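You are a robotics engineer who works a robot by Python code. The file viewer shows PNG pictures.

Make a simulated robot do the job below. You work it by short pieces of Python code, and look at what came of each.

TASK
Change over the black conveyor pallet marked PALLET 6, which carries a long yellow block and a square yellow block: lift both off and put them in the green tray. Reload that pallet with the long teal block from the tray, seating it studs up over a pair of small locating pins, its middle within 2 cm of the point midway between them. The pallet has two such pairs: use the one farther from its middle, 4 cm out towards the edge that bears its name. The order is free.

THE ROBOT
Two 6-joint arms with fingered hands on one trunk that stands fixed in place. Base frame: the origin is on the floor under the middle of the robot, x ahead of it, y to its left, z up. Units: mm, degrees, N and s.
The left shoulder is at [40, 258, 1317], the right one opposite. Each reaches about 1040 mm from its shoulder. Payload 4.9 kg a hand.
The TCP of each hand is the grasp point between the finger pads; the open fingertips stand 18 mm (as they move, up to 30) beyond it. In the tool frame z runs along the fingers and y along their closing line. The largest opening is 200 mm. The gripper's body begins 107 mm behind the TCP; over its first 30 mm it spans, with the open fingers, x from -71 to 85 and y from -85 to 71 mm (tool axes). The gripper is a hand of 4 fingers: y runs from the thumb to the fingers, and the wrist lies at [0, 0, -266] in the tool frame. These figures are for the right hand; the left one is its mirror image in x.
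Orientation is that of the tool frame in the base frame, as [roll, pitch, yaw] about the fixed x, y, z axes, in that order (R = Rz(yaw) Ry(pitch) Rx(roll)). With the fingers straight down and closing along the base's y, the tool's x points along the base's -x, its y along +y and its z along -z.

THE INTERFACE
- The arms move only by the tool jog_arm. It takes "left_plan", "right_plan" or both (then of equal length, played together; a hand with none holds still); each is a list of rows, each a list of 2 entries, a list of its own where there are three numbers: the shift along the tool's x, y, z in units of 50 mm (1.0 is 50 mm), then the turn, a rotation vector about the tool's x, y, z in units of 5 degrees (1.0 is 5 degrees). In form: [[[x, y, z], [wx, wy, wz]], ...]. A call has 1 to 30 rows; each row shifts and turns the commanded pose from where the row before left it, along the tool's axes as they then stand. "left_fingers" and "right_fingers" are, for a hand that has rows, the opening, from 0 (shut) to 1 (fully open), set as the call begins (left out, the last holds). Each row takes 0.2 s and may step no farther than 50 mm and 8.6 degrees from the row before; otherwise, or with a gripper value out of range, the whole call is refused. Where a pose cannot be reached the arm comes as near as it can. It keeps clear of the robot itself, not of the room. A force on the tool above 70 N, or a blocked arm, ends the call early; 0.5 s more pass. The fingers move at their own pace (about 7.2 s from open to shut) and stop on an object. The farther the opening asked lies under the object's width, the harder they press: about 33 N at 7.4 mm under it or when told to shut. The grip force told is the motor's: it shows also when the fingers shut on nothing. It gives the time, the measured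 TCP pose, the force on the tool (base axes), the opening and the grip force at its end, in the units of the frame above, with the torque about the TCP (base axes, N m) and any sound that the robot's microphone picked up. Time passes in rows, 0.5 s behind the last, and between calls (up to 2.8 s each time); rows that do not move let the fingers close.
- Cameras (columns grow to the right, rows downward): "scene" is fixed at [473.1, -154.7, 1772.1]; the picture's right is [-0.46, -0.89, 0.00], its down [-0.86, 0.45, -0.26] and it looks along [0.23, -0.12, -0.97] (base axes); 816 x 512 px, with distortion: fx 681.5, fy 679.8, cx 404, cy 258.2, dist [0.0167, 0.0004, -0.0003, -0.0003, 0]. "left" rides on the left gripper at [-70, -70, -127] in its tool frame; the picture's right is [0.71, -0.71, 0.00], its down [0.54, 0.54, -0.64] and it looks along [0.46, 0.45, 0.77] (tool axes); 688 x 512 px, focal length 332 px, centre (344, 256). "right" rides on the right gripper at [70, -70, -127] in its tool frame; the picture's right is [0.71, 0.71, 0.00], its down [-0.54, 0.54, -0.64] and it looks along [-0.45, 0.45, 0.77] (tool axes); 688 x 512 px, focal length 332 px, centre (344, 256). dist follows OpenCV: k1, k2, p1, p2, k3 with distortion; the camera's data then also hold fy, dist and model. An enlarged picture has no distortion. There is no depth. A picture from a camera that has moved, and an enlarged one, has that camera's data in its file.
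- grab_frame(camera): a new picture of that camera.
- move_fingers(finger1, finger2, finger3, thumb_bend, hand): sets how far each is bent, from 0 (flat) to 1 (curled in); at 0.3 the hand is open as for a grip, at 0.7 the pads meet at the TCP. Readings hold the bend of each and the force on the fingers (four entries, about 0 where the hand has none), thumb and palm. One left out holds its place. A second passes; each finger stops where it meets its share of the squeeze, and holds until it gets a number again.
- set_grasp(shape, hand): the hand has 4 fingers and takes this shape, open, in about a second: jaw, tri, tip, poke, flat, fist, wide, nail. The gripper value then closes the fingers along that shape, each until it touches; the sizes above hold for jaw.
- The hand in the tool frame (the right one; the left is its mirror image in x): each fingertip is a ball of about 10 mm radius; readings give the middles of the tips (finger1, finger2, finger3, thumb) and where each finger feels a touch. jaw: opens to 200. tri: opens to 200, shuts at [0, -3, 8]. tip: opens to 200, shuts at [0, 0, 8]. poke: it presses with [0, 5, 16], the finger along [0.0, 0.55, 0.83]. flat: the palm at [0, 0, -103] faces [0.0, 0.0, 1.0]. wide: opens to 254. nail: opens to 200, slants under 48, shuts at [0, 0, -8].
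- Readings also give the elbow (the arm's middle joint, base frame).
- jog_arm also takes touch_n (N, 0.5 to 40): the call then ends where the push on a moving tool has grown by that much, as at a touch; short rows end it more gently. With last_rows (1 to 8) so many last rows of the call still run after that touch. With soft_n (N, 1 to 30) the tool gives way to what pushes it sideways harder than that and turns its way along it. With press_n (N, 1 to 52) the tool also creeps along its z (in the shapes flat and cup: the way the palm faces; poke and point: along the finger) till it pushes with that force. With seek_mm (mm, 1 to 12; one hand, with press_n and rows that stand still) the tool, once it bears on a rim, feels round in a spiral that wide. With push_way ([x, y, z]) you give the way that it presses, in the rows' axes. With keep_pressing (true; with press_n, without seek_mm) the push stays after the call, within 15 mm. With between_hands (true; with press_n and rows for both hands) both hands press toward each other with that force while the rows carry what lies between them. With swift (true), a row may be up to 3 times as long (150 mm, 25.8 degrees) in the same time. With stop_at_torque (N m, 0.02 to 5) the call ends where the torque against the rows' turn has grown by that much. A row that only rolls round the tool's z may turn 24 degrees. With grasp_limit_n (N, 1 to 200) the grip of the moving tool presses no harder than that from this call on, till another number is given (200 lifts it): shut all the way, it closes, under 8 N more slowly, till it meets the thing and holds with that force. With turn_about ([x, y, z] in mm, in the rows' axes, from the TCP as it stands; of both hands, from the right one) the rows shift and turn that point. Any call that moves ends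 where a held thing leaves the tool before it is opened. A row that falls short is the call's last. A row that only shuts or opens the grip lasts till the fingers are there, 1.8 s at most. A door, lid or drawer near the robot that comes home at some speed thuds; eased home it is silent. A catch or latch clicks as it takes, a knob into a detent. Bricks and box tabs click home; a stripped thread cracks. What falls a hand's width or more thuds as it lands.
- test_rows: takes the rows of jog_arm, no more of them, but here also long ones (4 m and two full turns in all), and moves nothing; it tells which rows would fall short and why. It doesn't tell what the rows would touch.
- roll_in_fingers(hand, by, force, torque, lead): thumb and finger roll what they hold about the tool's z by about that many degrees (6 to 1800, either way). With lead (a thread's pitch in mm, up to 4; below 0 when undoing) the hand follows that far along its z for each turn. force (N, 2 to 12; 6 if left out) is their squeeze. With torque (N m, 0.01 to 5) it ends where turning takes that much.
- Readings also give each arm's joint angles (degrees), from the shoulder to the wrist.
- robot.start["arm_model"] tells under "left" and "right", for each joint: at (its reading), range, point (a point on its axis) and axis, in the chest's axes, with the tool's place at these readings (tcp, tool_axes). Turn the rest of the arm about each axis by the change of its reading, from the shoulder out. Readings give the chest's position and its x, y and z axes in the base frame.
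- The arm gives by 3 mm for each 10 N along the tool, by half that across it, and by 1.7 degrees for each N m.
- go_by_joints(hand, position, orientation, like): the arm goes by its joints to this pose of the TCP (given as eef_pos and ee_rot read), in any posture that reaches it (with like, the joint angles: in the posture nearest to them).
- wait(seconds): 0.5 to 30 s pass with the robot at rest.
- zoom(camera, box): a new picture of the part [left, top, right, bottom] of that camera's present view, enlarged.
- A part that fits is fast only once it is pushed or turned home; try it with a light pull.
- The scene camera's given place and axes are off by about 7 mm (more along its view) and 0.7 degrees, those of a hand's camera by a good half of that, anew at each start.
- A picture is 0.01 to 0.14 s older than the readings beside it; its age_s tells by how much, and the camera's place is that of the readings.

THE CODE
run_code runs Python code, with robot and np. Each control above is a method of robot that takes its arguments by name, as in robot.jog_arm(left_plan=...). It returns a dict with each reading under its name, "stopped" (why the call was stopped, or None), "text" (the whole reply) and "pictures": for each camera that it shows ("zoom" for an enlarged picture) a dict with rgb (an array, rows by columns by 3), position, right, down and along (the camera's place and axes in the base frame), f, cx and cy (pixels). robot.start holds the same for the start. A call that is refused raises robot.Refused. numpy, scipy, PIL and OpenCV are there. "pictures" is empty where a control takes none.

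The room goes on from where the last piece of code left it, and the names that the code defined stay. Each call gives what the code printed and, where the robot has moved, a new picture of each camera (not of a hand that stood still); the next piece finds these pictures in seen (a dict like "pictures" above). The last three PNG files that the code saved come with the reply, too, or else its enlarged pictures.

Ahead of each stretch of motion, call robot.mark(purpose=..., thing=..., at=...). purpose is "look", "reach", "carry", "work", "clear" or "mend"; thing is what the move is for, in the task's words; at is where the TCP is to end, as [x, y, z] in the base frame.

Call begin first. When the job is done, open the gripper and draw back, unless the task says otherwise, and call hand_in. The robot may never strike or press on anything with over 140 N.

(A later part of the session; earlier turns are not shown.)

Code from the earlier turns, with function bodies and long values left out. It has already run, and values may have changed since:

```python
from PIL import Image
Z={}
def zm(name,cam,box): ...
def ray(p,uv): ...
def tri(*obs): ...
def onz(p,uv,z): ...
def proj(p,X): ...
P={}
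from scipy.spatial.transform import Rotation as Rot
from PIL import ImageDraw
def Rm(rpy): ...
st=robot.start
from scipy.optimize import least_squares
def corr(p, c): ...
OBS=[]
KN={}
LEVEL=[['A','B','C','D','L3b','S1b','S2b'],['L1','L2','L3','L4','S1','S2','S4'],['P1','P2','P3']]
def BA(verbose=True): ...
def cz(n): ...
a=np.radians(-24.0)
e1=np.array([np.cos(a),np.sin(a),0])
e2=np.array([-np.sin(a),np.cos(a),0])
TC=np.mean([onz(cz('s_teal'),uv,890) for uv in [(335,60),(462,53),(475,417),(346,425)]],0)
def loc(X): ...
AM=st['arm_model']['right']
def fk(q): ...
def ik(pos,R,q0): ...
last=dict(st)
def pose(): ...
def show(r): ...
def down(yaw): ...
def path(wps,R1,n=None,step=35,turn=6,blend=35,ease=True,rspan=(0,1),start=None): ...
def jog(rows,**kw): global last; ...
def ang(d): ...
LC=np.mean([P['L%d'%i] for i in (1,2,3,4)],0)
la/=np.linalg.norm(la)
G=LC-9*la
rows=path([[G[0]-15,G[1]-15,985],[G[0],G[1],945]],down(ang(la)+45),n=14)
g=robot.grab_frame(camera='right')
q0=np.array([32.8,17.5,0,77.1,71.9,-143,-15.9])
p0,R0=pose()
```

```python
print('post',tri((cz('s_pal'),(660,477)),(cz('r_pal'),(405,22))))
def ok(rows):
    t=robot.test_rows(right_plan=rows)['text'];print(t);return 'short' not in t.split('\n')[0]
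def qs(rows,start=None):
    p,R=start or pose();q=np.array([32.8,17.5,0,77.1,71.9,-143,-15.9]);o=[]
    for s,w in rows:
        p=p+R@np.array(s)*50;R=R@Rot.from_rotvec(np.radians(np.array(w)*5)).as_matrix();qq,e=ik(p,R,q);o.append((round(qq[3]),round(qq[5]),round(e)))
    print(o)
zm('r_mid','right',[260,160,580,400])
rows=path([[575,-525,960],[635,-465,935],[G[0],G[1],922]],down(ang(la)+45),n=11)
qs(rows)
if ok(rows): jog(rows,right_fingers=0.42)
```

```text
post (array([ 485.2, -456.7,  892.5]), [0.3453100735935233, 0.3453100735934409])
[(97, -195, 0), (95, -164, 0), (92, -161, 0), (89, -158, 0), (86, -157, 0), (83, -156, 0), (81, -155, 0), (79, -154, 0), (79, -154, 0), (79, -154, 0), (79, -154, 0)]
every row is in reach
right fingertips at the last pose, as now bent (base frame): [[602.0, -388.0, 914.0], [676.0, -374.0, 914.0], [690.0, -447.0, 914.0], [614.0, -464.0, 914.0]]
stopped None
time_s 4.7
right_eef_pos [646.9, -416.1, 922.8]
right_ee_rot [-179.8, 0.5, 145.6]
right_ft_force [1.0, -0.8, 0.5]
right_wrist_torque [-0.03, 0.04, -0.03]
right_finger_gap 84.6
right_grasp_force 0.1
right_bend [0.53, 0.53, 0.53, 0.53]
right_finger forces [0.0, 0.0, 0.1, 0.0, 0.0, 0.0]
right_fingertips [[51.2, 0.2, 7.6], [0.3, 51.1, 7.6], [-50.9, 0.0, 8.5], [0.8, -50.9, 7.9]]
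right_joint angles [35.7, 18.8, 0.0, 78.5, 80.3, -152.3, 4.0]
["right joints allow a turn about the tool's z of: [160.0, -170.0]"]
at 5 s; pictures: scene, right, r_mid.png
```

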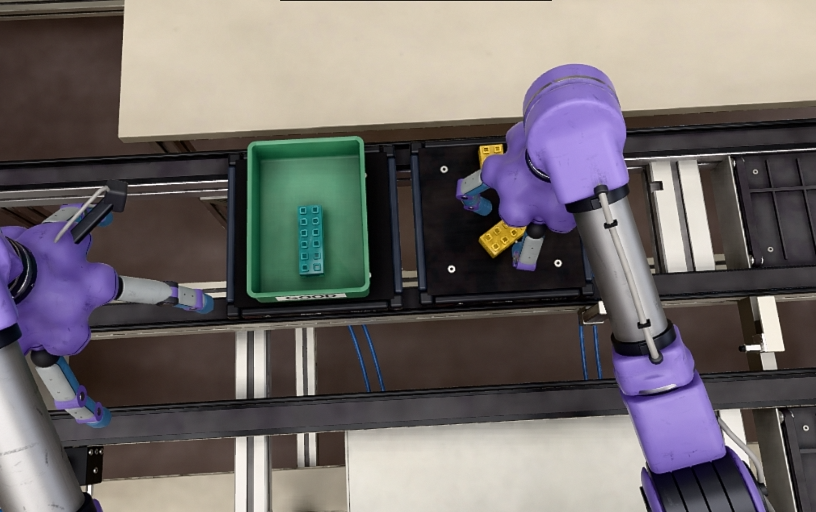

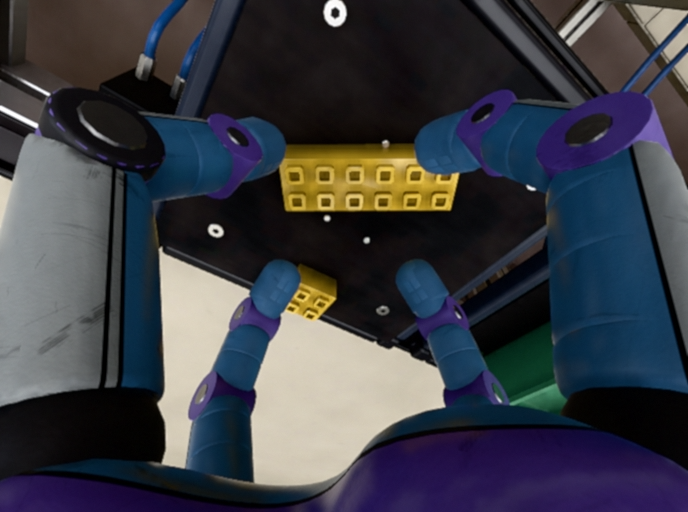

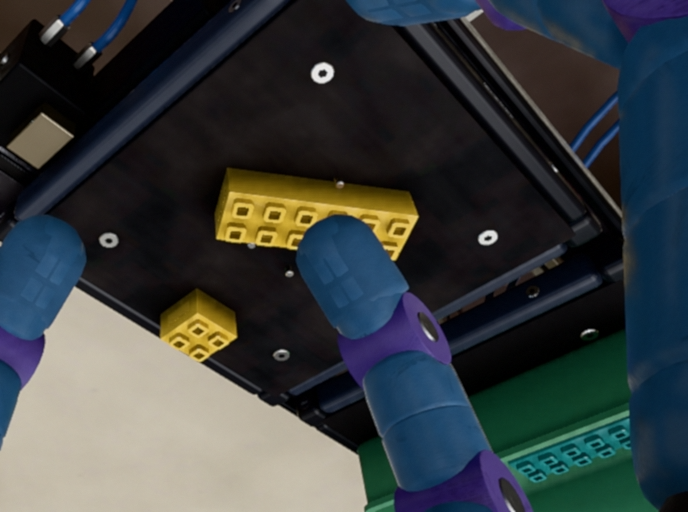

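```python
Z['r_h1']=seen['right']
zm('r_h1z','right',[200,120,480,330])
p=cz('r_h1z')
im=Image.fromarray(p['rgb']).resize((1376,1024),Image.LANCZOS);d=ImageDraw.Draw(im)
for k,X in P.items():
    u,v=proj(p,X);print(k,round(u,1),round(v,1),proj(cz('r_h1'),X));d.ellipse([2*u-3,2*v-3,2*u+3,2*v+3],outline='red')
im.save('o.png')
zm('s_h1','scene',[430,140,610,290])
```

```text
A 443.4 465.7 [380.8 311. ]
B 40.0 270.7 [215.3 231. ]
C 328.6 -251.9 [333.7  16.6]
D 812.1 156.5 [532.  184.2]
P1 404.6 295.9 [364.8 241.4]
P2 308.5 241.9 [325.4 219.2]
P3 449.9 64.2 [383.4 146.3]
L1 209.1 223.5 [284.6 211.7]
L2 191.2 100.8 [277.3 161.3]
L3 633.7 98.9 [458.8 160.5]
L4 605.5 223.6 [447.3 211.7]
L3b 613.6 65.4 [450.6 146.8]
S1 237.1 395.5 [296.1 282.2]
S1b 243.7 352.0 [298.8 264.4]
S2 330.2 435.9 [334.3 298.8]
S2b 331.5 391.9 [334.8 280.7]
S4 189.5 455.0 [276.6 306.6]
T1 1214.0 531.4 [696.9 338. ]
T2 1233.9 547.8 [705.  344.7]
T3 1155.4 556.2 [672.8 348.1]
T4 1174.4 570.4 [680.6 354. ]
at 5 s; pictures: r_h1z.png, o.png, s_h1.png
```

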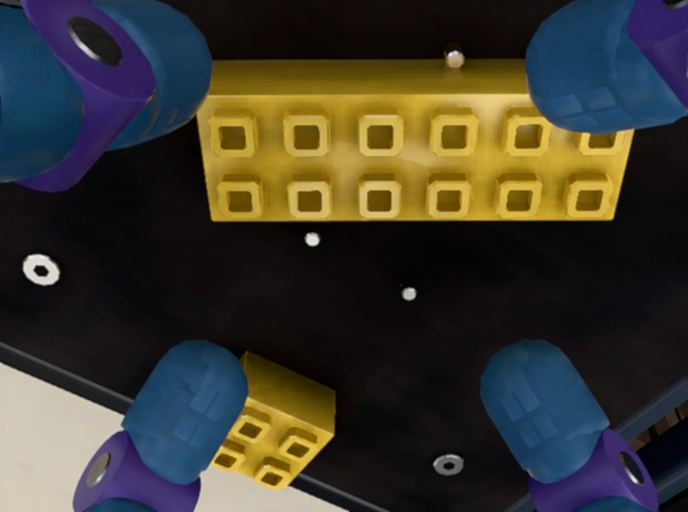

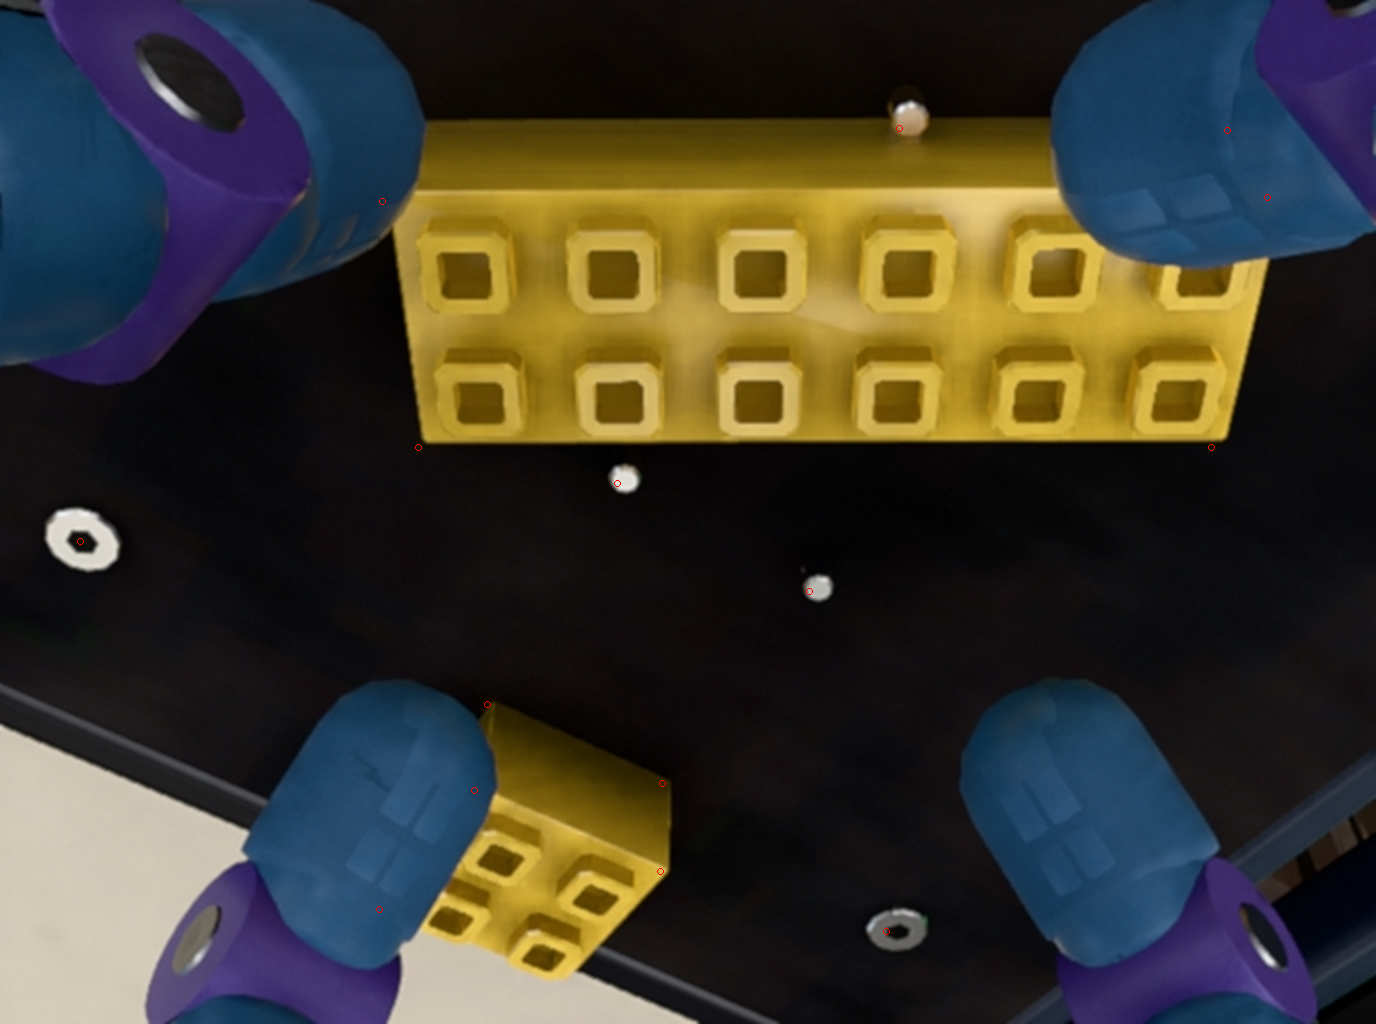

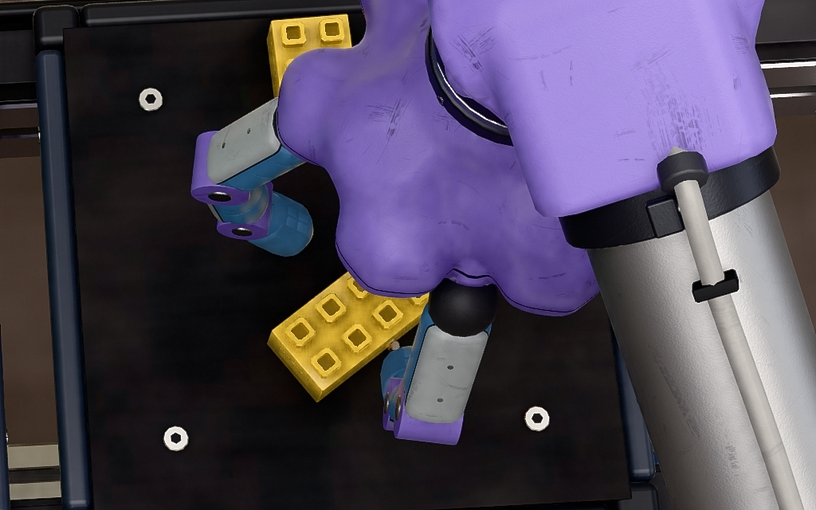

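```python
for k,uv in {'A':(448.5,465),'B':(41.3,270),'P1':(409,293.7),'P2':(312.3,239.3),'P3':(455,59.5),'L1':(211.5,221.5),'L4':(613,220),'S1b':(246.5,351),'S2':(334,435.5),'S2b':(335,391)}.items():OBS.append(('r_h1z','r',k,uv,1.5))
OBS.append(('r_h1','r','C',(335,12.5),1.0))
for k,uv in {'A':(281.5,355),'B':(108.5,240.5),'C':(322.5,73),'D':(488,237.5),'P1':(289.5,273.5),'P3':(340,184.5),'L2':(225,196),'L3':(419,216)}.items():OBS.append(('r_mid','r',k,uv,2.5))
BA()
def tool_cam(p,pp):
    t,R=pp;q=dict(p);q['position']=R.T@(p['position']-t)
    for k in ['right','down','along']:q[k]=R.T@p[k]
    return q
pose_h1=pose()
tc=tool_cam(cz('r_h1'),pose_h1);print(tc['position'])
for nm,uvs in [('distal',[(482,112),(455.5,312),(239.5,312.5)]),('mid',[(588,129),(498,393),(201,394)])]:
    def f(x):
        r,z,w=x
        return np.concatenate([proj(tc,X)-uv for X,uv in zip([(r,-w,z),(w,r,z),(-r,-w,z)],uvs)])
    s=least_squares(f,[70,-20,12]);print(nm,s.x,s.fun)
for uv in [(237,137),(106,126)]:
    o,d=ray(tc,uv);print('thumb',o+d*(13-o[0])/d[0])
for f_ in last['right_fingertips']:print(proj(tc,f_),10*332/((np.array(f_)-tc['position'])@tc['along']))
```

```text
A [ 763.9 -363.1  863.4] [1.3 1.  3. ]
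B [ 704.4 -496.4  863.4] [1.3 1.2 3. ]
C [ 570.9 -436.8  863.5] [1.1 1.1 3. ]
D [ 630.6 -303.3  863.4] [1.2 1.1 3. ]
L1 [ 666.8 -449.2  881.8] [1.1 1.  2.9]
L2 [ 636.1 -455.3  881.7] [1.1 1.  2.9]
L3 [ 617.6 -361.6  881.9] [1.  0.9 2.9]
L3b [ 617.9 -361.4  863.3] [1.1 0.9 3. ]
L4 [ 648.5 -355.4  882.1] [1.  0.9 2.9]
P1 [ 689.9 -394.8  868. ] [1.1 0.9 3. ]
P2 [ 676.9 -424.   868.1] [1.1 1.  3. ]
P3 [ 622.9 -399.9  868. ] [1.  0.9 2.9]
S1 [ 724.3 -437.   881.8] [1.2 1.  2.9]
S1b [ 724.  -437.1  863.4] [1.2 1.  3. ]
S2 [ 736.4 -407.6  881.6] [1.2 1.  3. ]
S2b [ 736.  -407.8  863.2] [1.2 1.  3. ]
S4 [ 753.3 -449.1  881.7] [1.2 1.  2.9]
T1 [ 707.5 -141.9  900. ] [1.3 0.9 3.5]
T2 [ 714.4 -127.1  899.3] [1.3 0.9 3.5]
T3 [ 722.2 -148.3  899.9] [1.3 0.9 3.5]
T4 [ 729.1 -133.7  898.8] [1.3 0.9 3.5]
[-2.62, 4.21, -0.06, -0.76, -0.23, -0.31] [-0.75, 2.63, 6.97, -0.51, 0.16, 0.05] cost 15.285383302568166
[  63.1  -67.5 -123.1]
distal [71.2 -9.2  9.7] [ 0.7  0.9  0.8 -0.7 -0.3 -0.7]
mid [ 82.9 -50.1  11.1] [ 0.1  0.1 -0.7 -0.2 -0.9 -0.1]
thumb [ 13.  -63.  -21.5]
thumb [ 13.  -84.3 -55.3]
[438.1 153.2] 24.382645221982564
[413.6 278.8] 18.149501212291014
[282.4 278. ] 18.119161395985895
[262.7 151.6] 24.475036506488056
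at 5 s; pictures: none, as the robot has not moved
```

```python
t,R=pose_h1
for i,uv in enumerate([(590,66),(527,385),(200,387),(150,68)]):
    KN['h1',i]=t+R@np.array([[51.1,0,8],[0,51.1,8],[-51.1,0,8],[0,-51.1,8]][i]);OBS.append(('r_h1z','r',('h1',i),uv,8))
BA(False)
zp=np.mean([P[k][2] for k in 'ABCD']);print(zp)
LC=np.mean([P['L%d'%i] for i in (1,2,3,4)],0);la=(P['L3']+P['L4']-P['L1']-P['L2']);la[2]=0;la/=np.linalg.norm(la);lf=np.array([la[1],-la[0],0])
G=LC-11*la+4*lf;G[2]=zp+14+8;print(LC,ang(la),G)
robot.mark(purpose='reach',thing='long yellow block',at=G.tolist())
rows=path([G],down(ang(la)+45),n=6)
if abs(zp-863)<4 and ok(rows): jog(rows,touch_n=5)
zm('r_g1','right',[200,100,500,323])
```

```text
[-1.61, 5.38, 0.34, -0.64, -0.31, -0.32] [-0.83, 3.39, 7.77, -0.51, 0.11, 0.01] cost 17.04532392483039
863.4218169720735
[ 643.3 -405.5  881.9] 101.14124631623451 [ 649.3 -415.5  885.4]
every row is in reach
right fingertips at the last pose, as now bent (base frame): [[606.0, -388.0, 877.0], [677.0, -374.0, 877.0], [691.0, -445.0, 876.0], [620.0, -459.0, 876.0]]
stopped None
time_s 6.5
right_eef_pos [648.3, -417.3, 884.3]
right_ee_rot [179.9, -0.2, 146.1]
right_ft_force [0.7, -0.1, 0.0]
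right_wrist_torque [0.01, 0.02, -0.02]
right_finger_gap 84.6
right_grasp_force 0.0
right_bend [0.53, 0.53, 0.53, 0.53]
right_finger forces [0.0, 0.0, 0.0, 0.0, 0.1, 0.1]
right_fingertips [[51.2, 0.2, 7.6], [0.3, 51.1, 7.6], [-50.9, 0.0, 8.5], [0.8, -50.9, 7.9]]
right_joint angles [34.3, 18.4, 0.0, 75.1, 72.1, -142.5, -5.1]
["right joints allow a turn about the tool's z of: [170.0, -160.0]"]
at 7 s; pictures: scene, right, r_g1.png
```

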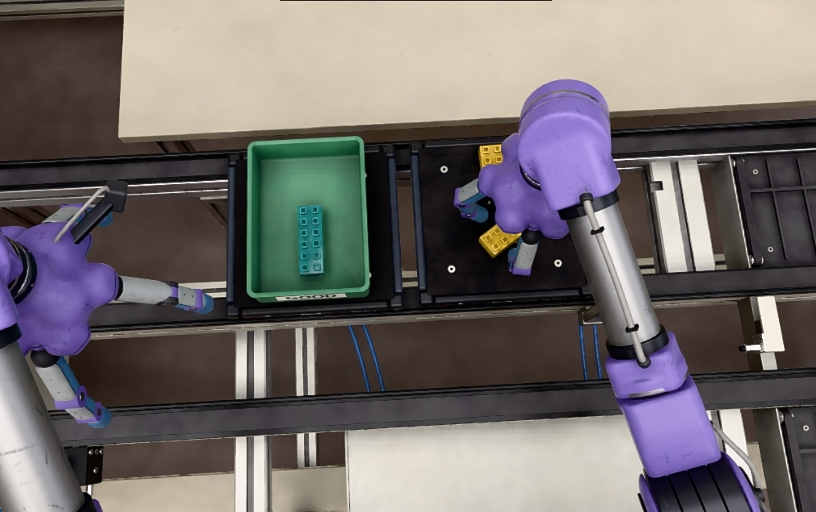

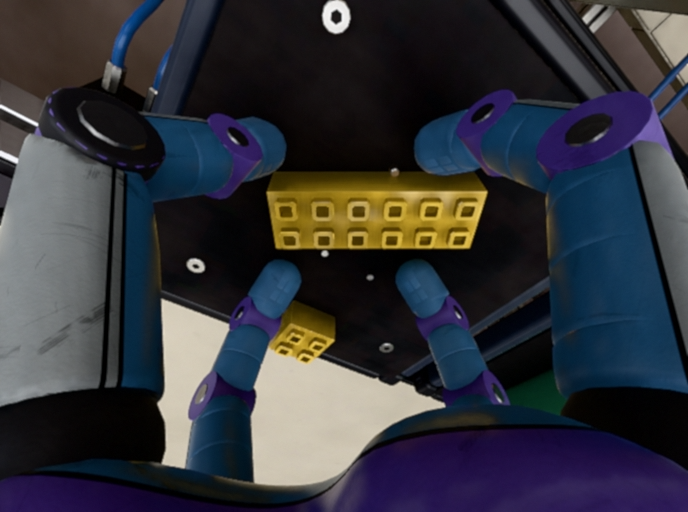

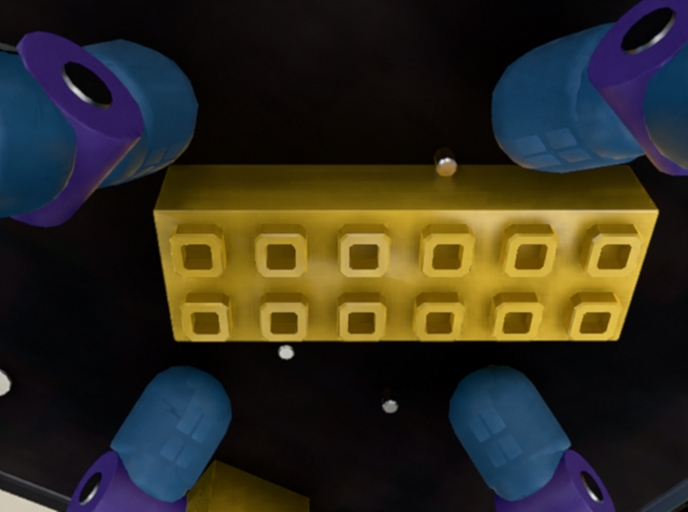

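```python
Z['r_g1f']=seen['right']
for k,uv in {'P1':(390,406),'P2':(286,352.5),'P3':(446,166),'L1':(173,341.5),'L4':(619,340.5),'L2':(153.5,210),'L3':(659,210),'L3b':(627,165)}.items():OBS.append(('r_g1','r',k,uv,2))
for k,uv in {'A':(386.3,347.5),'B':(195.5,265.5),'C':(336,16.5)}.items():OBS.append(('r_g1f','r',k,uv,1))
BA(False)
print([ (k,P[k]) for k in ['A','C','L1','L2','L3','L4','P1','P2','P3']])
CAMT=np.array([70,-70,-127.]);CAMR=Rm(st['right_ee_rot']).T@np.stack([st['pictures']['right'][k] for k in ['right','down','along']],1)
print(np.round(CAMR,3).tolist())
def pose_from_pic(p):
    R=np.stack([p[k] for k in ['right','down','along']],1)@CAMR.T
    R=Rot.from_matrix(R).as_matrix()
    return p['position']-R@CAMT,R
for n in ['r_pal','r_mid','r_h1z','r_g1','r_g1f']:
    t,R=pose_from_pic(Z[n]);print(n,t,Rot.from_matrix(R).as_euler('xyz',degrees=True))
t,R=pose_from_pic(Z['r_g1'])
for k in ['L1','L2','L3','L4','P2','P3']:
    d=P[k]-t;print(k,round(d@la,1),round(d@lf,1),round(d[2],1))
```

```text
[-2.71, 6.0, 0.21, -0.61, -0.24, -0.23] [-1.64, 3.87, 6.5, -0.42, 0.29, 0.21] cost 27.673389741315543
[('A', array([ 764.4, -363.3,  864. ])), ('C', array([ 571.5, -436.3,  864.1])), ('L1', array([ 667.2, -449.2,  882.5])), ('L2', array([ 636.4, -455. ,  882.3])), ('L3', array([ 618.1, -361.4,  882.7])), ('L4', array([ 649. , -355.3,  882.8])), ('P1', array([ 690.3, -394.7,  868.7])), ('P2', array([ 677.3, -423.9,  868.8])), ('P3', array([ 623.4, -399.7,  868.7]))]
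[[0.705, -0.543, -0.456], [0.709, 0.54, 0.453], [0.001, -0.643, 0.766]]
r_pal [ 487.4 -554.1 1033.9] [179.9   0.  158.3]
r_mid [ 527.1 -520.1 1019.4] [179.5   0.3 155.8]
r_h1z [ 647.3 -417.5  922.6] [-179.9    0.4  145.9]
r_g1 [ 649.5 -416.8  884.7] [179.9  -0.2 146.2]
r_g1f [ 649.5 -416.8  884.7] [179.9  -0.2 146.2]
L1 -35.2 11.1 -2.2
L2 -34.9 -20.2 -2.4
L3 60.5 -20.1 -2.0
L4 60.4 11.4 -1.8
P2 -12.4 25.9 -15.9
P3 21.8 -22.3 -16.0
at 7 s; pictures: none, as the robot has not moved
```

```python
last=robot.move_fingers(finger1=0.585,finger2=0.63,finger3=0.63,thumb_bend=0.585,hand='right');show(last)
print([l for l in last['text'].split('\n') if l.startswith('right')])
zm('r_g1c','right',[200,100,500,323])
```

```text
stopped None
time_s 7.8
right_eef_pos [648.3, -417.0, 884.6]
right_ee_rot [179.9, -0.1, 146.1]
right_ft_force [0.6, 0.3, -0.2]
right_wrist_torque [0.0, 0.01, -0.03]
right_finger_gap 41.8
right_grasp_force 2.3
right_bend [0.58, 0.62, 0.62, 0.58]
right_finger forces [0.7, 1.1, 1.5, 0.0, 1.1, 0.0]
right_fingertips [[40.9, 0.5, 8.0], [0.1, 28.7, 8.5], [-28.2, 1.3, 8.4], [0.3, -40.3, 8.0]]
right_joint angles [34.3, 18.4, 0.0, 75.2, 72.1, -142.5, -5.1]
[]
['right_eef_pos: [648.3, -417.0, 884.6]', 'right_ee_rot: [179.9, -0.1, 146.1]', 'right_ft_force: [0.6, 0.3, -0.2]', 'right_mean force: [0.22, 0.21, 0.02]', 'right_wrist_torque: [0.0, 0.01, -0.03]', 'right_finger_gap: 41.8', 'right_grasp_force: 2.3', 'right_shape: fingers', 'right_bend: [0.58, 0.62, 0.62, 0.58]', 'right_finger forces: [0.7, 1.1, 1.5, 0.0, 1.1, 0.0]', 'right_fingertips: [[40.9, 0.5, 8.0], [0.1, 28.7, 8.5], [-28.2, 1.3, 8.4], [0.3, -40.3, 8.0]]', 'right_touch: [[34.2, 4.9, 8.6], [6.7, 21.6, 9.7], [-21.8, -5.0, 8.7], [-5.9, -33.9, 8.1]]', 'right_joint angles: [34.3, 18.4, 0.0, 75.2, 72.1, -142.5, -5.1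]', 'right_elbow: [265.7, -376.0, 1043.0]']
at 8 s; pictures: scene, right, r_g1c.png
```

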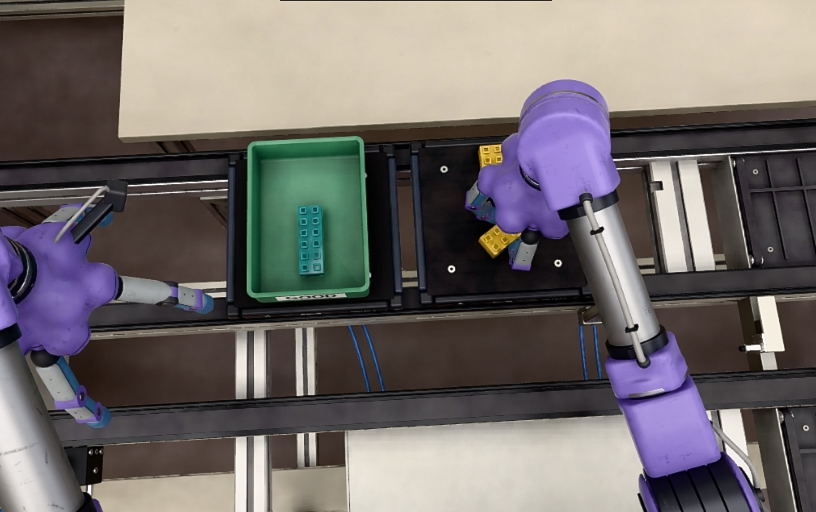

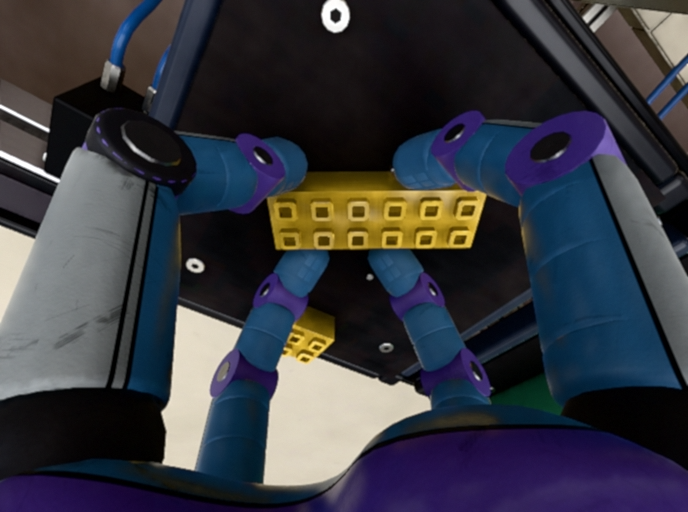

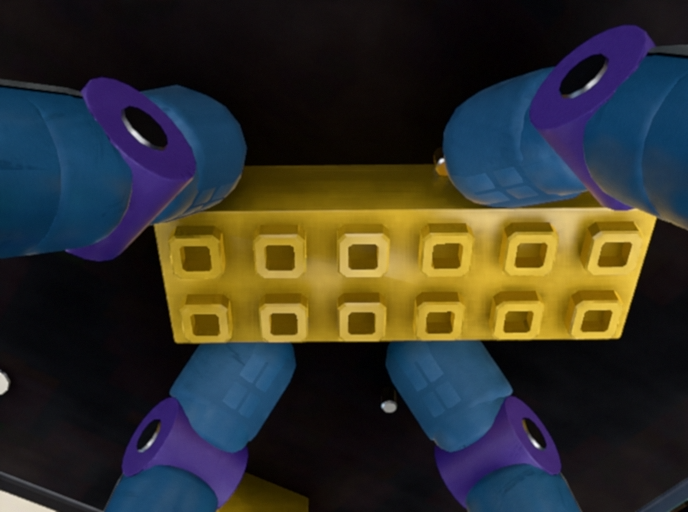

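```python
last=robot.move_fingers(finger1=0.603,finger2=0.648,finger3=0.648,thumb_bend=0.603,hand='right');show(last)
def tray_meas(zt,zr):
    global TC,e1,e2
    cs=[onz(cz('s_teal'),uv,zt) for uv in [(335,60),(462,53),(475,417),(346,425)]]
    TC=np.mean(cs,0);e1=cs[0]+cs[1]-cs[2]-cs[3];e1/=np.linalg.norm(e1);e2=np.array([-e1[1],e1[0],0]);print(TC,ang(e1),[loc(c) for c in cs])
    for n,uv in [('far left',(252,53)),('far right',(495,45)),('right',(506,100)),('near',(400,413)),('left',(243,100))]:print(n,loc(onz(cz('s_tray'),uv,zr)))
print(P['T1'],tri((cz('s_tray'),(522,414)),(cz('r_tray'),(565,226))))
tray_meas(893,920)
def tilted(yaw,tilt,axis): return Rot.from_rotvec(-axis*np.radians(tilt)).as_matrix()@down(yaw)
Rp=tilted(ang(e2)+45,8,e2);print(Rp[:,2]*100)
Tp=TC+72*e1-3*e2;Tp[2]=896
print(Tp,ik(Tp,Rp,q0))
H=Tp.copy();H[2]=952
p0,_=pose()
rows=path([p0+[0,0,42],[725,-340,962],[785,-225,965],H],Rp,n=18,rspan=(0.08,0.95))
qs(rows);print(ok(rows))
```

```text
stopped None
time_s 8.7
right_eef_pos [648.5, -417.3, 885.2]
right_ee_rot [-179.9, -0.3, 145.9]
right_ft_force [-2.8, -2.2, 3.1]
right_wrist_torque [0.01, 0.06, -0.05]
right_finger_gap 34.4
right_grasp_force 27.3
right_bend [0.59, 0.62, 0.63, 0.61]
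right_finger forces [8.2, 11.4, 17.2, 0.0, 17.8, 0.0]
right_fingertips [[36.0, -0.5, 10.2], [-1.0, 27.4, 10.7], [-25.9, 2.7, 9.3], [0.5, -34.7, 9.7]]
right_joint angles [34.4, 18.4, 0.0, 75.1, 72.3, -142.8, -4.8]
[]
[ 708.  -142.1  901.5] (array([ 645.8, -185.7,  922.7]), [0.8971767309857719, 0.8971767309859237])
[ 749.1 -150.7  893. ] -23.66245910725056 [array([ 47.5,  16.1, 893. ]), array([ 47.3, -16.1, 893. ]), array([-47.4, -15.9, 893. ]), array([-47.4,  15.9, 893. ])]
far left [133.1  65.7 920. ]
far right [128.9 -69.2 920. ]
right [ 95.8 -73.7 920. ]
near [-76.2  -9.4 920. ]
left [105.5  71.  920. ]
[ 12.7  -5.6 -99. ]
[ 813.8 -182.4  896. ] (array([  62.5,   -7.1,    0. ,   30. ,   25.1, -103.4,   17.2]), np.float64(4.0539932733467924e-10))
[(76, -146, 0), (76, -149, 0), (77, -152, 0), (76, -153, 0), (75, -152, 0), (73, -150, 0), (70, -148, 0), (68, -146, 0), (65, -143, 0), (63, -140, 0), (61, -137, 0), (58, -134, 0), (56, -131, 0), (52, -127, 0), (49, -124, 0), (45, -120, 0), (41, -117, 0), (37, -114, 0)]
every row is in reach
right fingertips at the last pose, as now bent (base frame): [[799.0, -149.0, 939.0], [838.0, -172.0, 946.0], [825.0, -204.0, 947.0], [781.0, -195.0, 939.0]]
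True
at 9 s; pictures: scene, right
```

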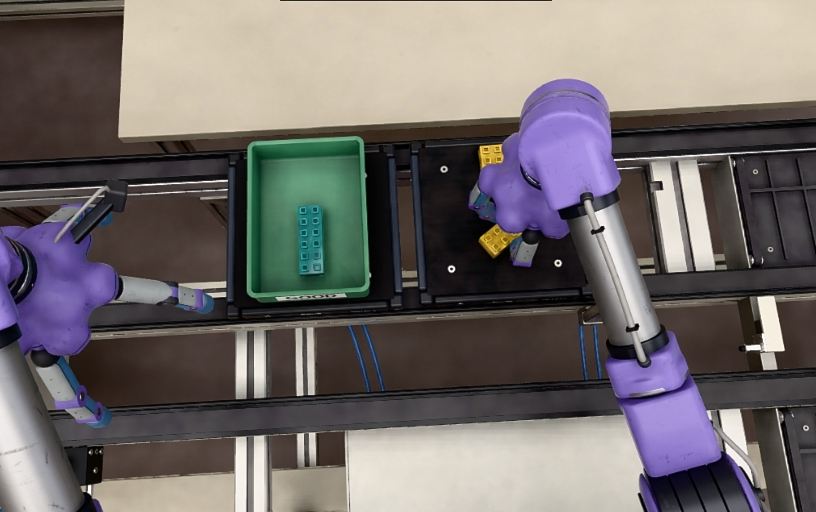

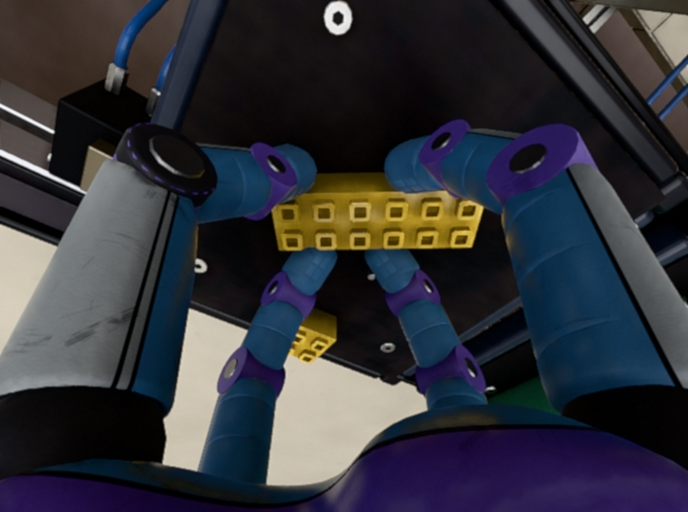

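```python
robot.mark(purpose='carry',thing='long yellow block',at=Tp.tolist())
rows=path([p0+[0,0,48],[722,-345,964],[785,-225,966],H],Rp,n=18,rspan=(0.08,0.95))
if ok(rows): jog(rows)
zm('r_t1','right',[180,60,520,313])
zm('s_t1','scene',[220,100,420,260])
```

```text
every row is in reach
right fingertips at the last pose, as now bent (base frame): [[799.0, -149.0, 939.0], [838.0, -173.0, 946.0], [825.0, -205.0, 947.0], [781.0, -195.0, 939.0]]
stopped None
time_s 13.0
right_eef_pos [812.7, -181.2, 952.4]
right_ee_rot [174.0, 5.7, 111.5]
right_ft_force [0.7, -0.3, -0.3]
right_wrist_torque [-0.02, 0.04, 0.01]
right_finger_gap 49.8
right_grasp_force 16.0
right_bend [0.55, 0.65, 0.63, 0.59]
right_finger forces [6.1, 6.5, 9.9, 0.0, 10.1, 0.0]
right_fingertips [[46.5, 5.8, 10.2], [-1.5, 22.2, 8.3], [-27.1, -3.4, 8.0], [0.6, -39.8, 8.7]]
right_joint angles [61.9, -7.4, 0.0, 39.0, 30.6, -114.9, 21.7]
["right joints allow a turn about the tool's z of: [150.0, -190.0]"]
at 13 s; pictures: scene, right, r_t1.png, s_t1.png
```

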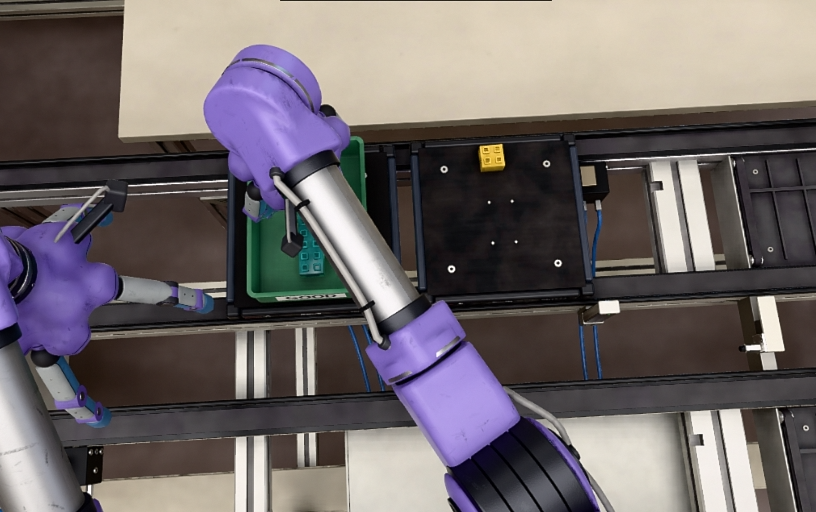

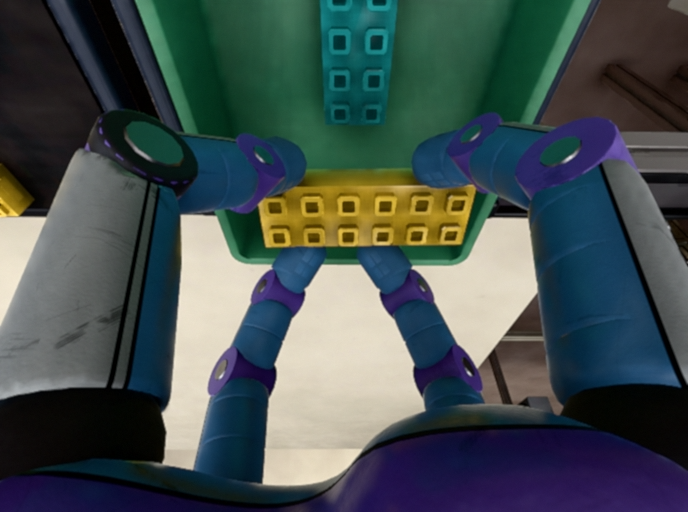

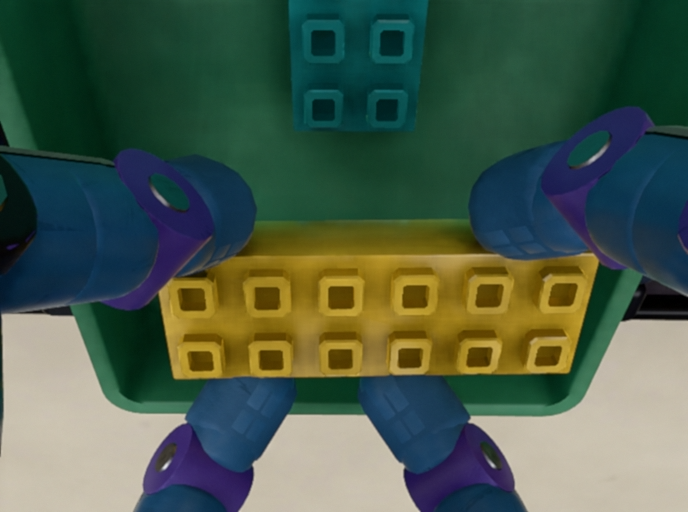

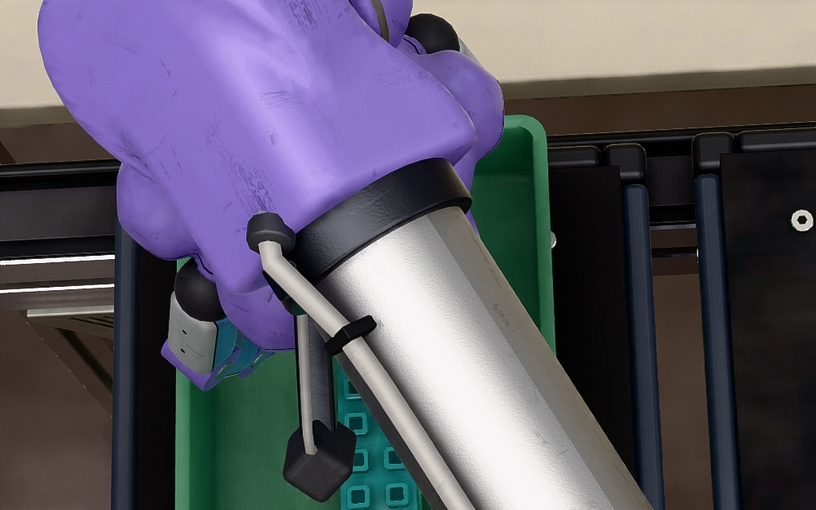

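```python
Z['r_t1f']=seen['right']
# teal studs / corners: scene vs hand camera
for k,a,b in [('Tc1',(335,60),('r_t1',(416,131))),('Tc2',(462,53),('r_t1',(294,131))),('Ts1',(365,82),('r_t1',(387,110))),('Ts2',(428,78),('r_t1',(323.5,110.5))),('Ts3',(367,143),('r_t1',(391,43))),('Ts4',(430,139),('r_t1',(323,42.5)))]:
    OBS.append(('s_teal','s',k,a,1.5));OBS.append((b[0],'r',k,b[1],2))
LEVEL.append(['T1','T2','T3','T4','Ts1','Ts2','Ts3','Ts4'])
BA(False)
for k in ['A','Tc1','Tc2','Ts1','T1']:print(k,P[k])
tray_meas(P['Tc1'][2],921)
def fit_block(cam,pts,uvs,x0):
    def f(x):
        R=Rm(x[3:]);return np.concatenate([proj(cam,x[:3]+R@np.array(p))-uv for p,uv in zip(pts,uvs)])
    s=least_squares(f,x0);print('fit',s.x,'res',np.abs(s.fun).max());return s.x
# block frame: x along length (picture right), y toward camera (near), z up; origin top-face middle
hl,hw,hh=47.7,15.8,18.7
pts=[(-hl,-hw,0),(hl,-hw,0),(hl,hw,0)]+[(-39.8+15.92*i,-7.96,4.5) for i in range(6)]+[(-39.8+15.92*i,7.96,4.5) for i in range(6)]
uvs=[(173,379),(570,373),(599,254)]+[(200.5,360),(270.5,359),(340,358),(409,357.5),(478,357),(548,356)]+[(192,299),(266.5,298),(341,297.5),(415,296.5),(488.5,296),(562,295)]
x=fit_block(cz('r_t1'),pts,uvs,[810,-175,950,8,0,66]);Rb=Rm(x[3:])
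for c in [(-hl,hw,-hh),(hl,hw,-hh),(-hl,hw,0),(hl,hw,0),(-hl,-hw,-hh),(hl,-hw,-hh)]:print(c,loc(x[:3]+Rb@np.array(c)))
t,R=pose_from_pic(Z['r_t1']);print('tcp',t,loc(t))
for f_ in last['right_fingertips']:print('tip',loc(t+R@np.array(f_)))
for uv in [(330,403),(330,415),(120,390),(570,395)]:print('rim',loc(onz(cz('r_t1'),uv,921)))
tc=tool_cam(cz('r_t1f'),(t,R))
for nm,uv,ax,w in [('f2d',(423,286),0,9),('f2m',(467,368),0,10),('f3d',(261.5,286),1,-12),('f3m',(221.5,369),1,-12.5)]:
    o,d=ray(tc,uv);X=o+d*(w-o[ax])/d[ax];print(nm,X,loc(t+R@X))
zm('s_pins','scene',[436,180,572,265])
```

```text
[-1.7, 6.37, -1.01, -0.55, -0.32, -0.17] [-2.17, 3.79, 7.29, -0.37, 0.24, 0.21] cost 30.695815514606814
A [ 765.5 -363.7  862.7]
Tc1 [ 800.6 -154.9  892. ]
Tc2 [ 787.3 -184.3  892.7]
Ts1 [ 789.  -159.2  899.2]
T1 [ 709.4 -141.8  899.3]
[ 750.3 -150.6  892. ] -23.690583164839552 [array([ 47.7,  16.1, 892. ]), array([ 47.4, -16.1, 892. ]), array([-47.6, -16. , 892. ]), array([-47.5,  16. , 892. ])]
far left [132.7  65.5 921. ]
far right [128.4 -69.6 921. ]
right [ 95.2 -74.1 921. ]
near [-76.9  -9.8 921. ]
left [105.   70.8 921. ]
fit [ 810.1 -172.7  948.3  -11.7    0.9   66.5] res 1.8296745350170625
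(-47.7, 15.8, -18.7) [ 52.1 -44.4 927.5]
(47.7, 15.8, -18.7) [ 51.8  51.  926.1]
(-47.7, 15.8, 0) [ 48.3 -44.1 945.8]
(47.7, 15.8, 0) [ 48.   51.3 944.4]
(-47.7, -15.8, -18.7) [ 83.1 -44.2 933.9]
(47.7, -15.8, -18.7) [ 82.8  51.2 932.5]
tcp [ 811.9 -182.1  953.1] [ 69.1  -4.1 953.1]
tip [ 41.7  32.6 938.9]
tip [ 86.7  10.7 947.3]
tip [ 87.1 -25.5 947.5]
tip [ 42.4 -32.1 940.3]
rim [124.6  -5.9 921. ]
rim [130.7  -5.9 921. ]
rim [118.5 -71.9 921. ]
rim [120.6  70.6 921. ]
f2d [  9.   41.9 -11.6] [ 90.1  32.1 967.9]
f2m [ 10.   60.2 -48. ] [  96.8   45.8 1005.7]
f3d [-48.3 -12.   -8.6] [ 93.8 -46.5 965.2]
f3m [-64.5 -12.5 -47. ] [  99.4  -58.3 1004.8]
at 13 s; pictures: s_pins.png
```

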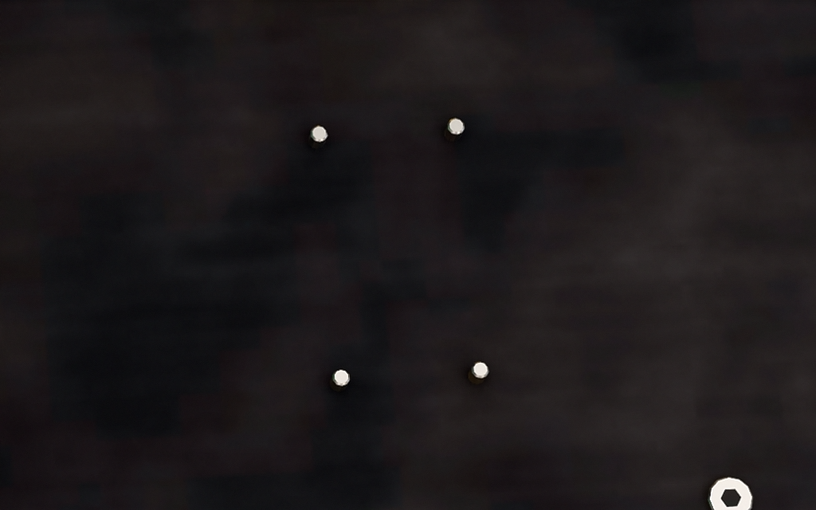

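```python
p0,R0=pose()
Rp2=tilted(ang(e2)+45,6.3,e2)
Tp=p0+4*e1+np.array([0,0,-54]);print(Tp,ik(Tp,Rp2,q0))
robot.mark(purpose='carry',thing='long yellow block',at=Tp.tolist())
rows=path([p0+4*e1+[0,0,-20],Tp],Rp2,n=12,rspan=(0,0.5))
if ok(rows): jog(rows,touch_n=3)
zm('r_t2','right',[180,60,520,313])
```

```text
[ 816.4 -182.8  898.4] (array([  67.6,   -6.6,    0. ,   20.9,   25.1, -100. ,   15.9]), np.float64(1.2240899425011224e-11))
every row is in reach
right fingertips at the last pose, as now bent (base frame): [[806.0, -138.0, 886.0], [838.0, -177.0, 893.0], [824.0, -209.0, 893.0], [779.0, -198.0, 887.0]]
stopped None
time_s 16.0
right_eef_pos [815.9, -182.0, 898.2]
right_ee_rot [175.6, 4.3, 111.1]
right_ft_force [0.5, 0.8, -0.2]
right_wrist_torque [0.01, 0.04, 0.01]
right_finger_gap 42.9
right_grasp_force 17.5
right_bend [0.56, 0.61, 0.63, 0.61]
right_finger forces [6.2, 7.5, 9.8, 0.0, 11.0, 0.0]
right_fingertips [[45.3, 4.3, 9.8], [4.2, 30.8, 10.0], [-26.1, 4.3, 9.7], [0.0, -32.8, 7.6]]
right_joint angles [67.2, -6.6, 0.0, 21.7, 25.5, -100.6, 16.1]
["right joints allow a turn about the tool's z of: [160.0, -180.0]"]
at 16 s; pictures: scene, right, r_t2.png
```

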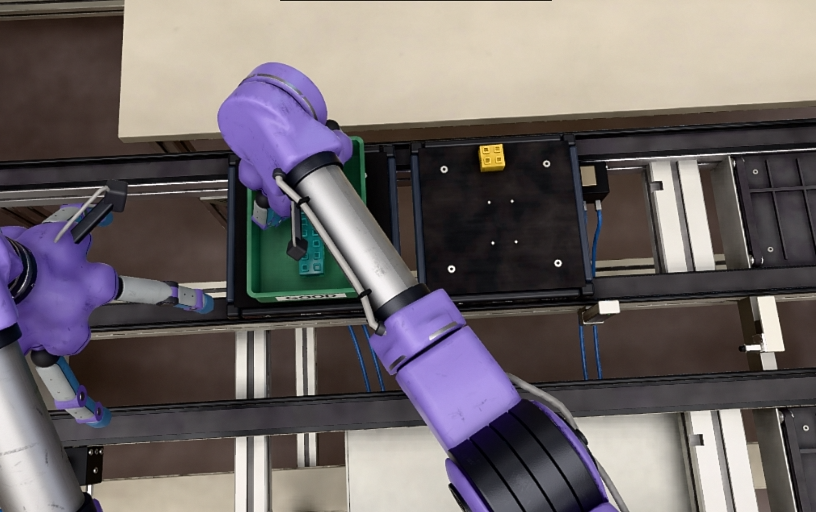

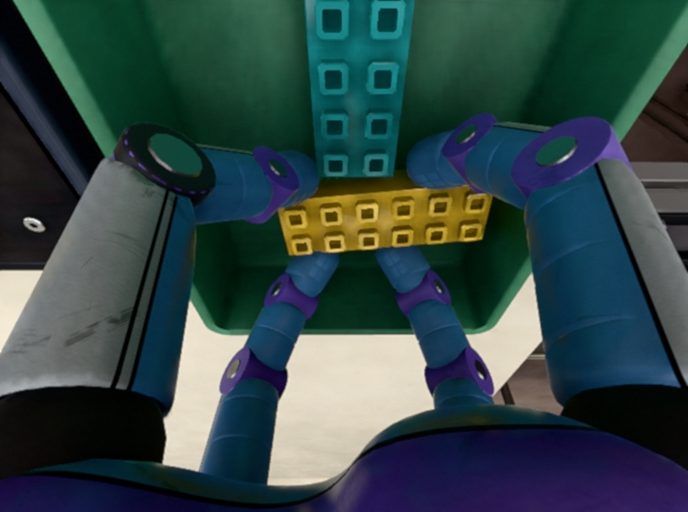

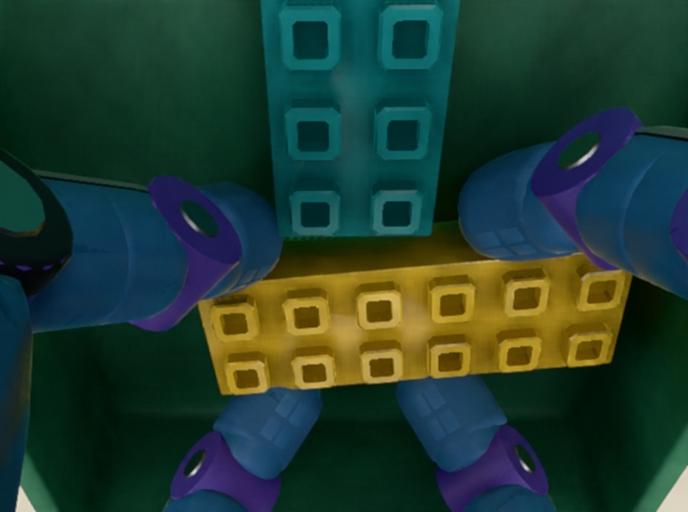

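```python
Z['r_t2f']=seen['right']
for k,uv in {'Tc1':(432,236),'Tc2':(280,239),'Ts1':(396.5,214.5),'Ts2':(315.5,215.5),'Ts3':(403,134),'Ts4':(313.5,135.5)}.items():
    print(k,proj(cz('r_t2'),P[k]),uv)
studs=[(-39.8+15.92*i,-7.96,4.5) for i in range(6)]+[(-39.8+15.92*i,7.96,4.5) for i in range(6)]
pts=[(-hl,-hw,0),(hl,-hw,0),(-hl,hw,0)][:2]+studs
uvs=[(220,395),(611,363)]+[(246,378),(313.5,372),(381,366),(449,360.5),(517,354.5),(587,348.5)]+[(234,323),(306,317),(378,310),(451,304),(525,298),(600,291.5)]
x=fit_block(cz('r_t2'),pts,uvs,[810,-175,900,-8,0,66]);Rb=Rm(x[3:])
for c in [(-hl,hw,-hh),(hl,hw,-hh),(-hl,hw,0),(hl,hw,0),(-hl,-hw,-hh),(hl,-hw,-hh)]:print(c,loc(x[:3]+Rb@np.array(c)))
xt=fit_block(cz('r_t2'),[(hl,hw,0),(hl,-hw,0),studs[11],studs[5],studs[10],studs[4],studs[9],studs[3]],[(432,236),(280,239),(396.5,214.5),(315.5,215.5),(403,134),(313.5,135.5),(410.5,37),(310.5,39)],[750,-150,893,0,0,-24])
```

```text
Tc1 [428.  233.4] (432, 236)
Tc2 [272.5 234.7] (280, 239)
Ts1 [392.2 214.6] (396.5, 214.5)
Ts2 [309.5 215.5] (315.5, 215.5)
Ts3 [397.5 133.6] (403, 134)
Ts4 [307.  134.1] (313.5, 135.5)
fit [ 821.  -165.5  894.4   -5.6    1.3   71.1] res 1.4938885724654938
(-47.7, 15.8, -18.7) [ 60.8 -34.4 875.4]
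(47.7, 15.8, -18.7) [ 52.9  60.6 873.1]
(-47.7, 15.8, 0) [ 59.  -34.1 894. ]
(47.7, 15.8, 0) [ 51.   60.9 891.8]
(-47.7, -15.8, -18.7) [ 92.2 -31.7 878.4]
(47.7, -15.8, -18.7) [ 84.2  63.3 876.2]
fit [ 750.9 -150.1  892.1   -0.2   -0.9  -23.2] res 1.3089473670725056
at 16 s; pictures: none, as the robot has not moved
```

```python
p0,R0=pose()
robot.mark(purpose='clear',thing='long yellow block',at=(p0+[0,0,32]-4*e1).tolist())
last=robot.move_fingers(finger1=0.53,finger2=0.595,finger3=0.605,thumb_bend=0.56,hand='right');show(last)
zm('r_t3','right',[180,60,520,313])
if max(last['right_finger forces'])<1.0:
    rows=path([p0+[0,0,28]-2*e1],R0,n=3)
    jog(rows)
    GT=np.array([750.6,-150.4,873.3+13+8])-3*e1
    robot.mark(purpose='reach',thing='long teal block',at=GT.tolist())
    p0,_=pose()
    rows=path([(p0+GT)/2*[1,1,0]+[0,0,936],[GT[0],GT[1],924]],down(ang(e2)+45),n=6)
    if ok(rows): jog(rows,right_fingers=0.38)
    zm('r_t4','right',[180,60,520,313])
```

```text
stopped None
time_s 17.2
right_eef_pos [815.8, -181.9, 898.2]
right_ee_rot [175.6, 4.3, 111.1]
right_ft_force [-0.3, -0.2, 0.1]
right_wrist_torque [0.0, 0.02, 0.01]
right_finger_gap 51.5
right_grasp_force 0.1
right_bend [0.54, 0.59, 0.61, 0.56]
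right_finger forces [0.0, 0.0, 0.1, 0.1, 0.1, 0.0]
right_fingertips [[47.5, 0.9, 8.8], [2.3, 35.7, 9.7], [-31.6, 1.9, 8.8], [0.4, -45.4, 7.3]]
right_joint angles [67.2, -6.6, 0.0, 21.7, 25.5, -100.6, 16.1]
[]
stopped None
time_s 18.3
right_eef_pos [813.6, -181.1, 927.0]
right_ee_rot [175.5, 4.3, 111.1]
right_ft_force [0.1, 0.4, -0.4]
right_wrist_torque [-0.01, 0.01, 0.0]
right_finger_gap 54.0
right_grasp_force 0.1
right_bend [0.53, 0.59, 0.6, 0.56]
right_finger forces [0.1, 0.0, 0.0, 0.0, 0.1, 0.0]
right_fingertips [[52.6, -0.8, 8.2], [0.6, 37.1, 8.7], [-34.3, 0.2, 7.9], [0.4, -45.4, 7.3]]
right_joint angles [64.8, -6.8, 0.0, 30.0, 29.0, -108.7, 19.4]
["right joints allow a turn about the tool's z of: [150.0, -190.0]"]
every row is in reach
right fingertips at the last pose, as now bent (base frame): [[729.0, -102.0, 916.0], [782.0, -137.0, 915.0], [760.0, -182.0, 916.0], [706.0, -166.0, 916.0]]
stopped None
time_s 19.9
right_eef_pos [748.2, -148.7, 924.2]
right_ee_rot [179.7, 0.0, 111.3]
right_ft_force [0.2, -0.3, -0.2]
right_wrist_torque [-0.02, -0.01, 0.0]
right_finger_gap 76.4
right_grasp_force 0.1
right_bend [0.55, 0.55, 0.55, 0.55]
right_finger forces [0.0, 0.0, 0.1, 0.0, 0.0, 0.1]
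right_fingertips [[48.9, 0.3, 7.9], [0.0, 47.1, 8.4], [-46.8, 0.1, 7.4], [0.0, -48.1, 8.6]]
right_joint angles [53.7, -9.5, 0.0, 49.9, 41.5, -130.3, 32.3]
["right joints allow a turn about the tool's z of: [140.0, -200.0]"]
at 20 s; pictures: scene, right, r_t3.png, r_t4.png
```

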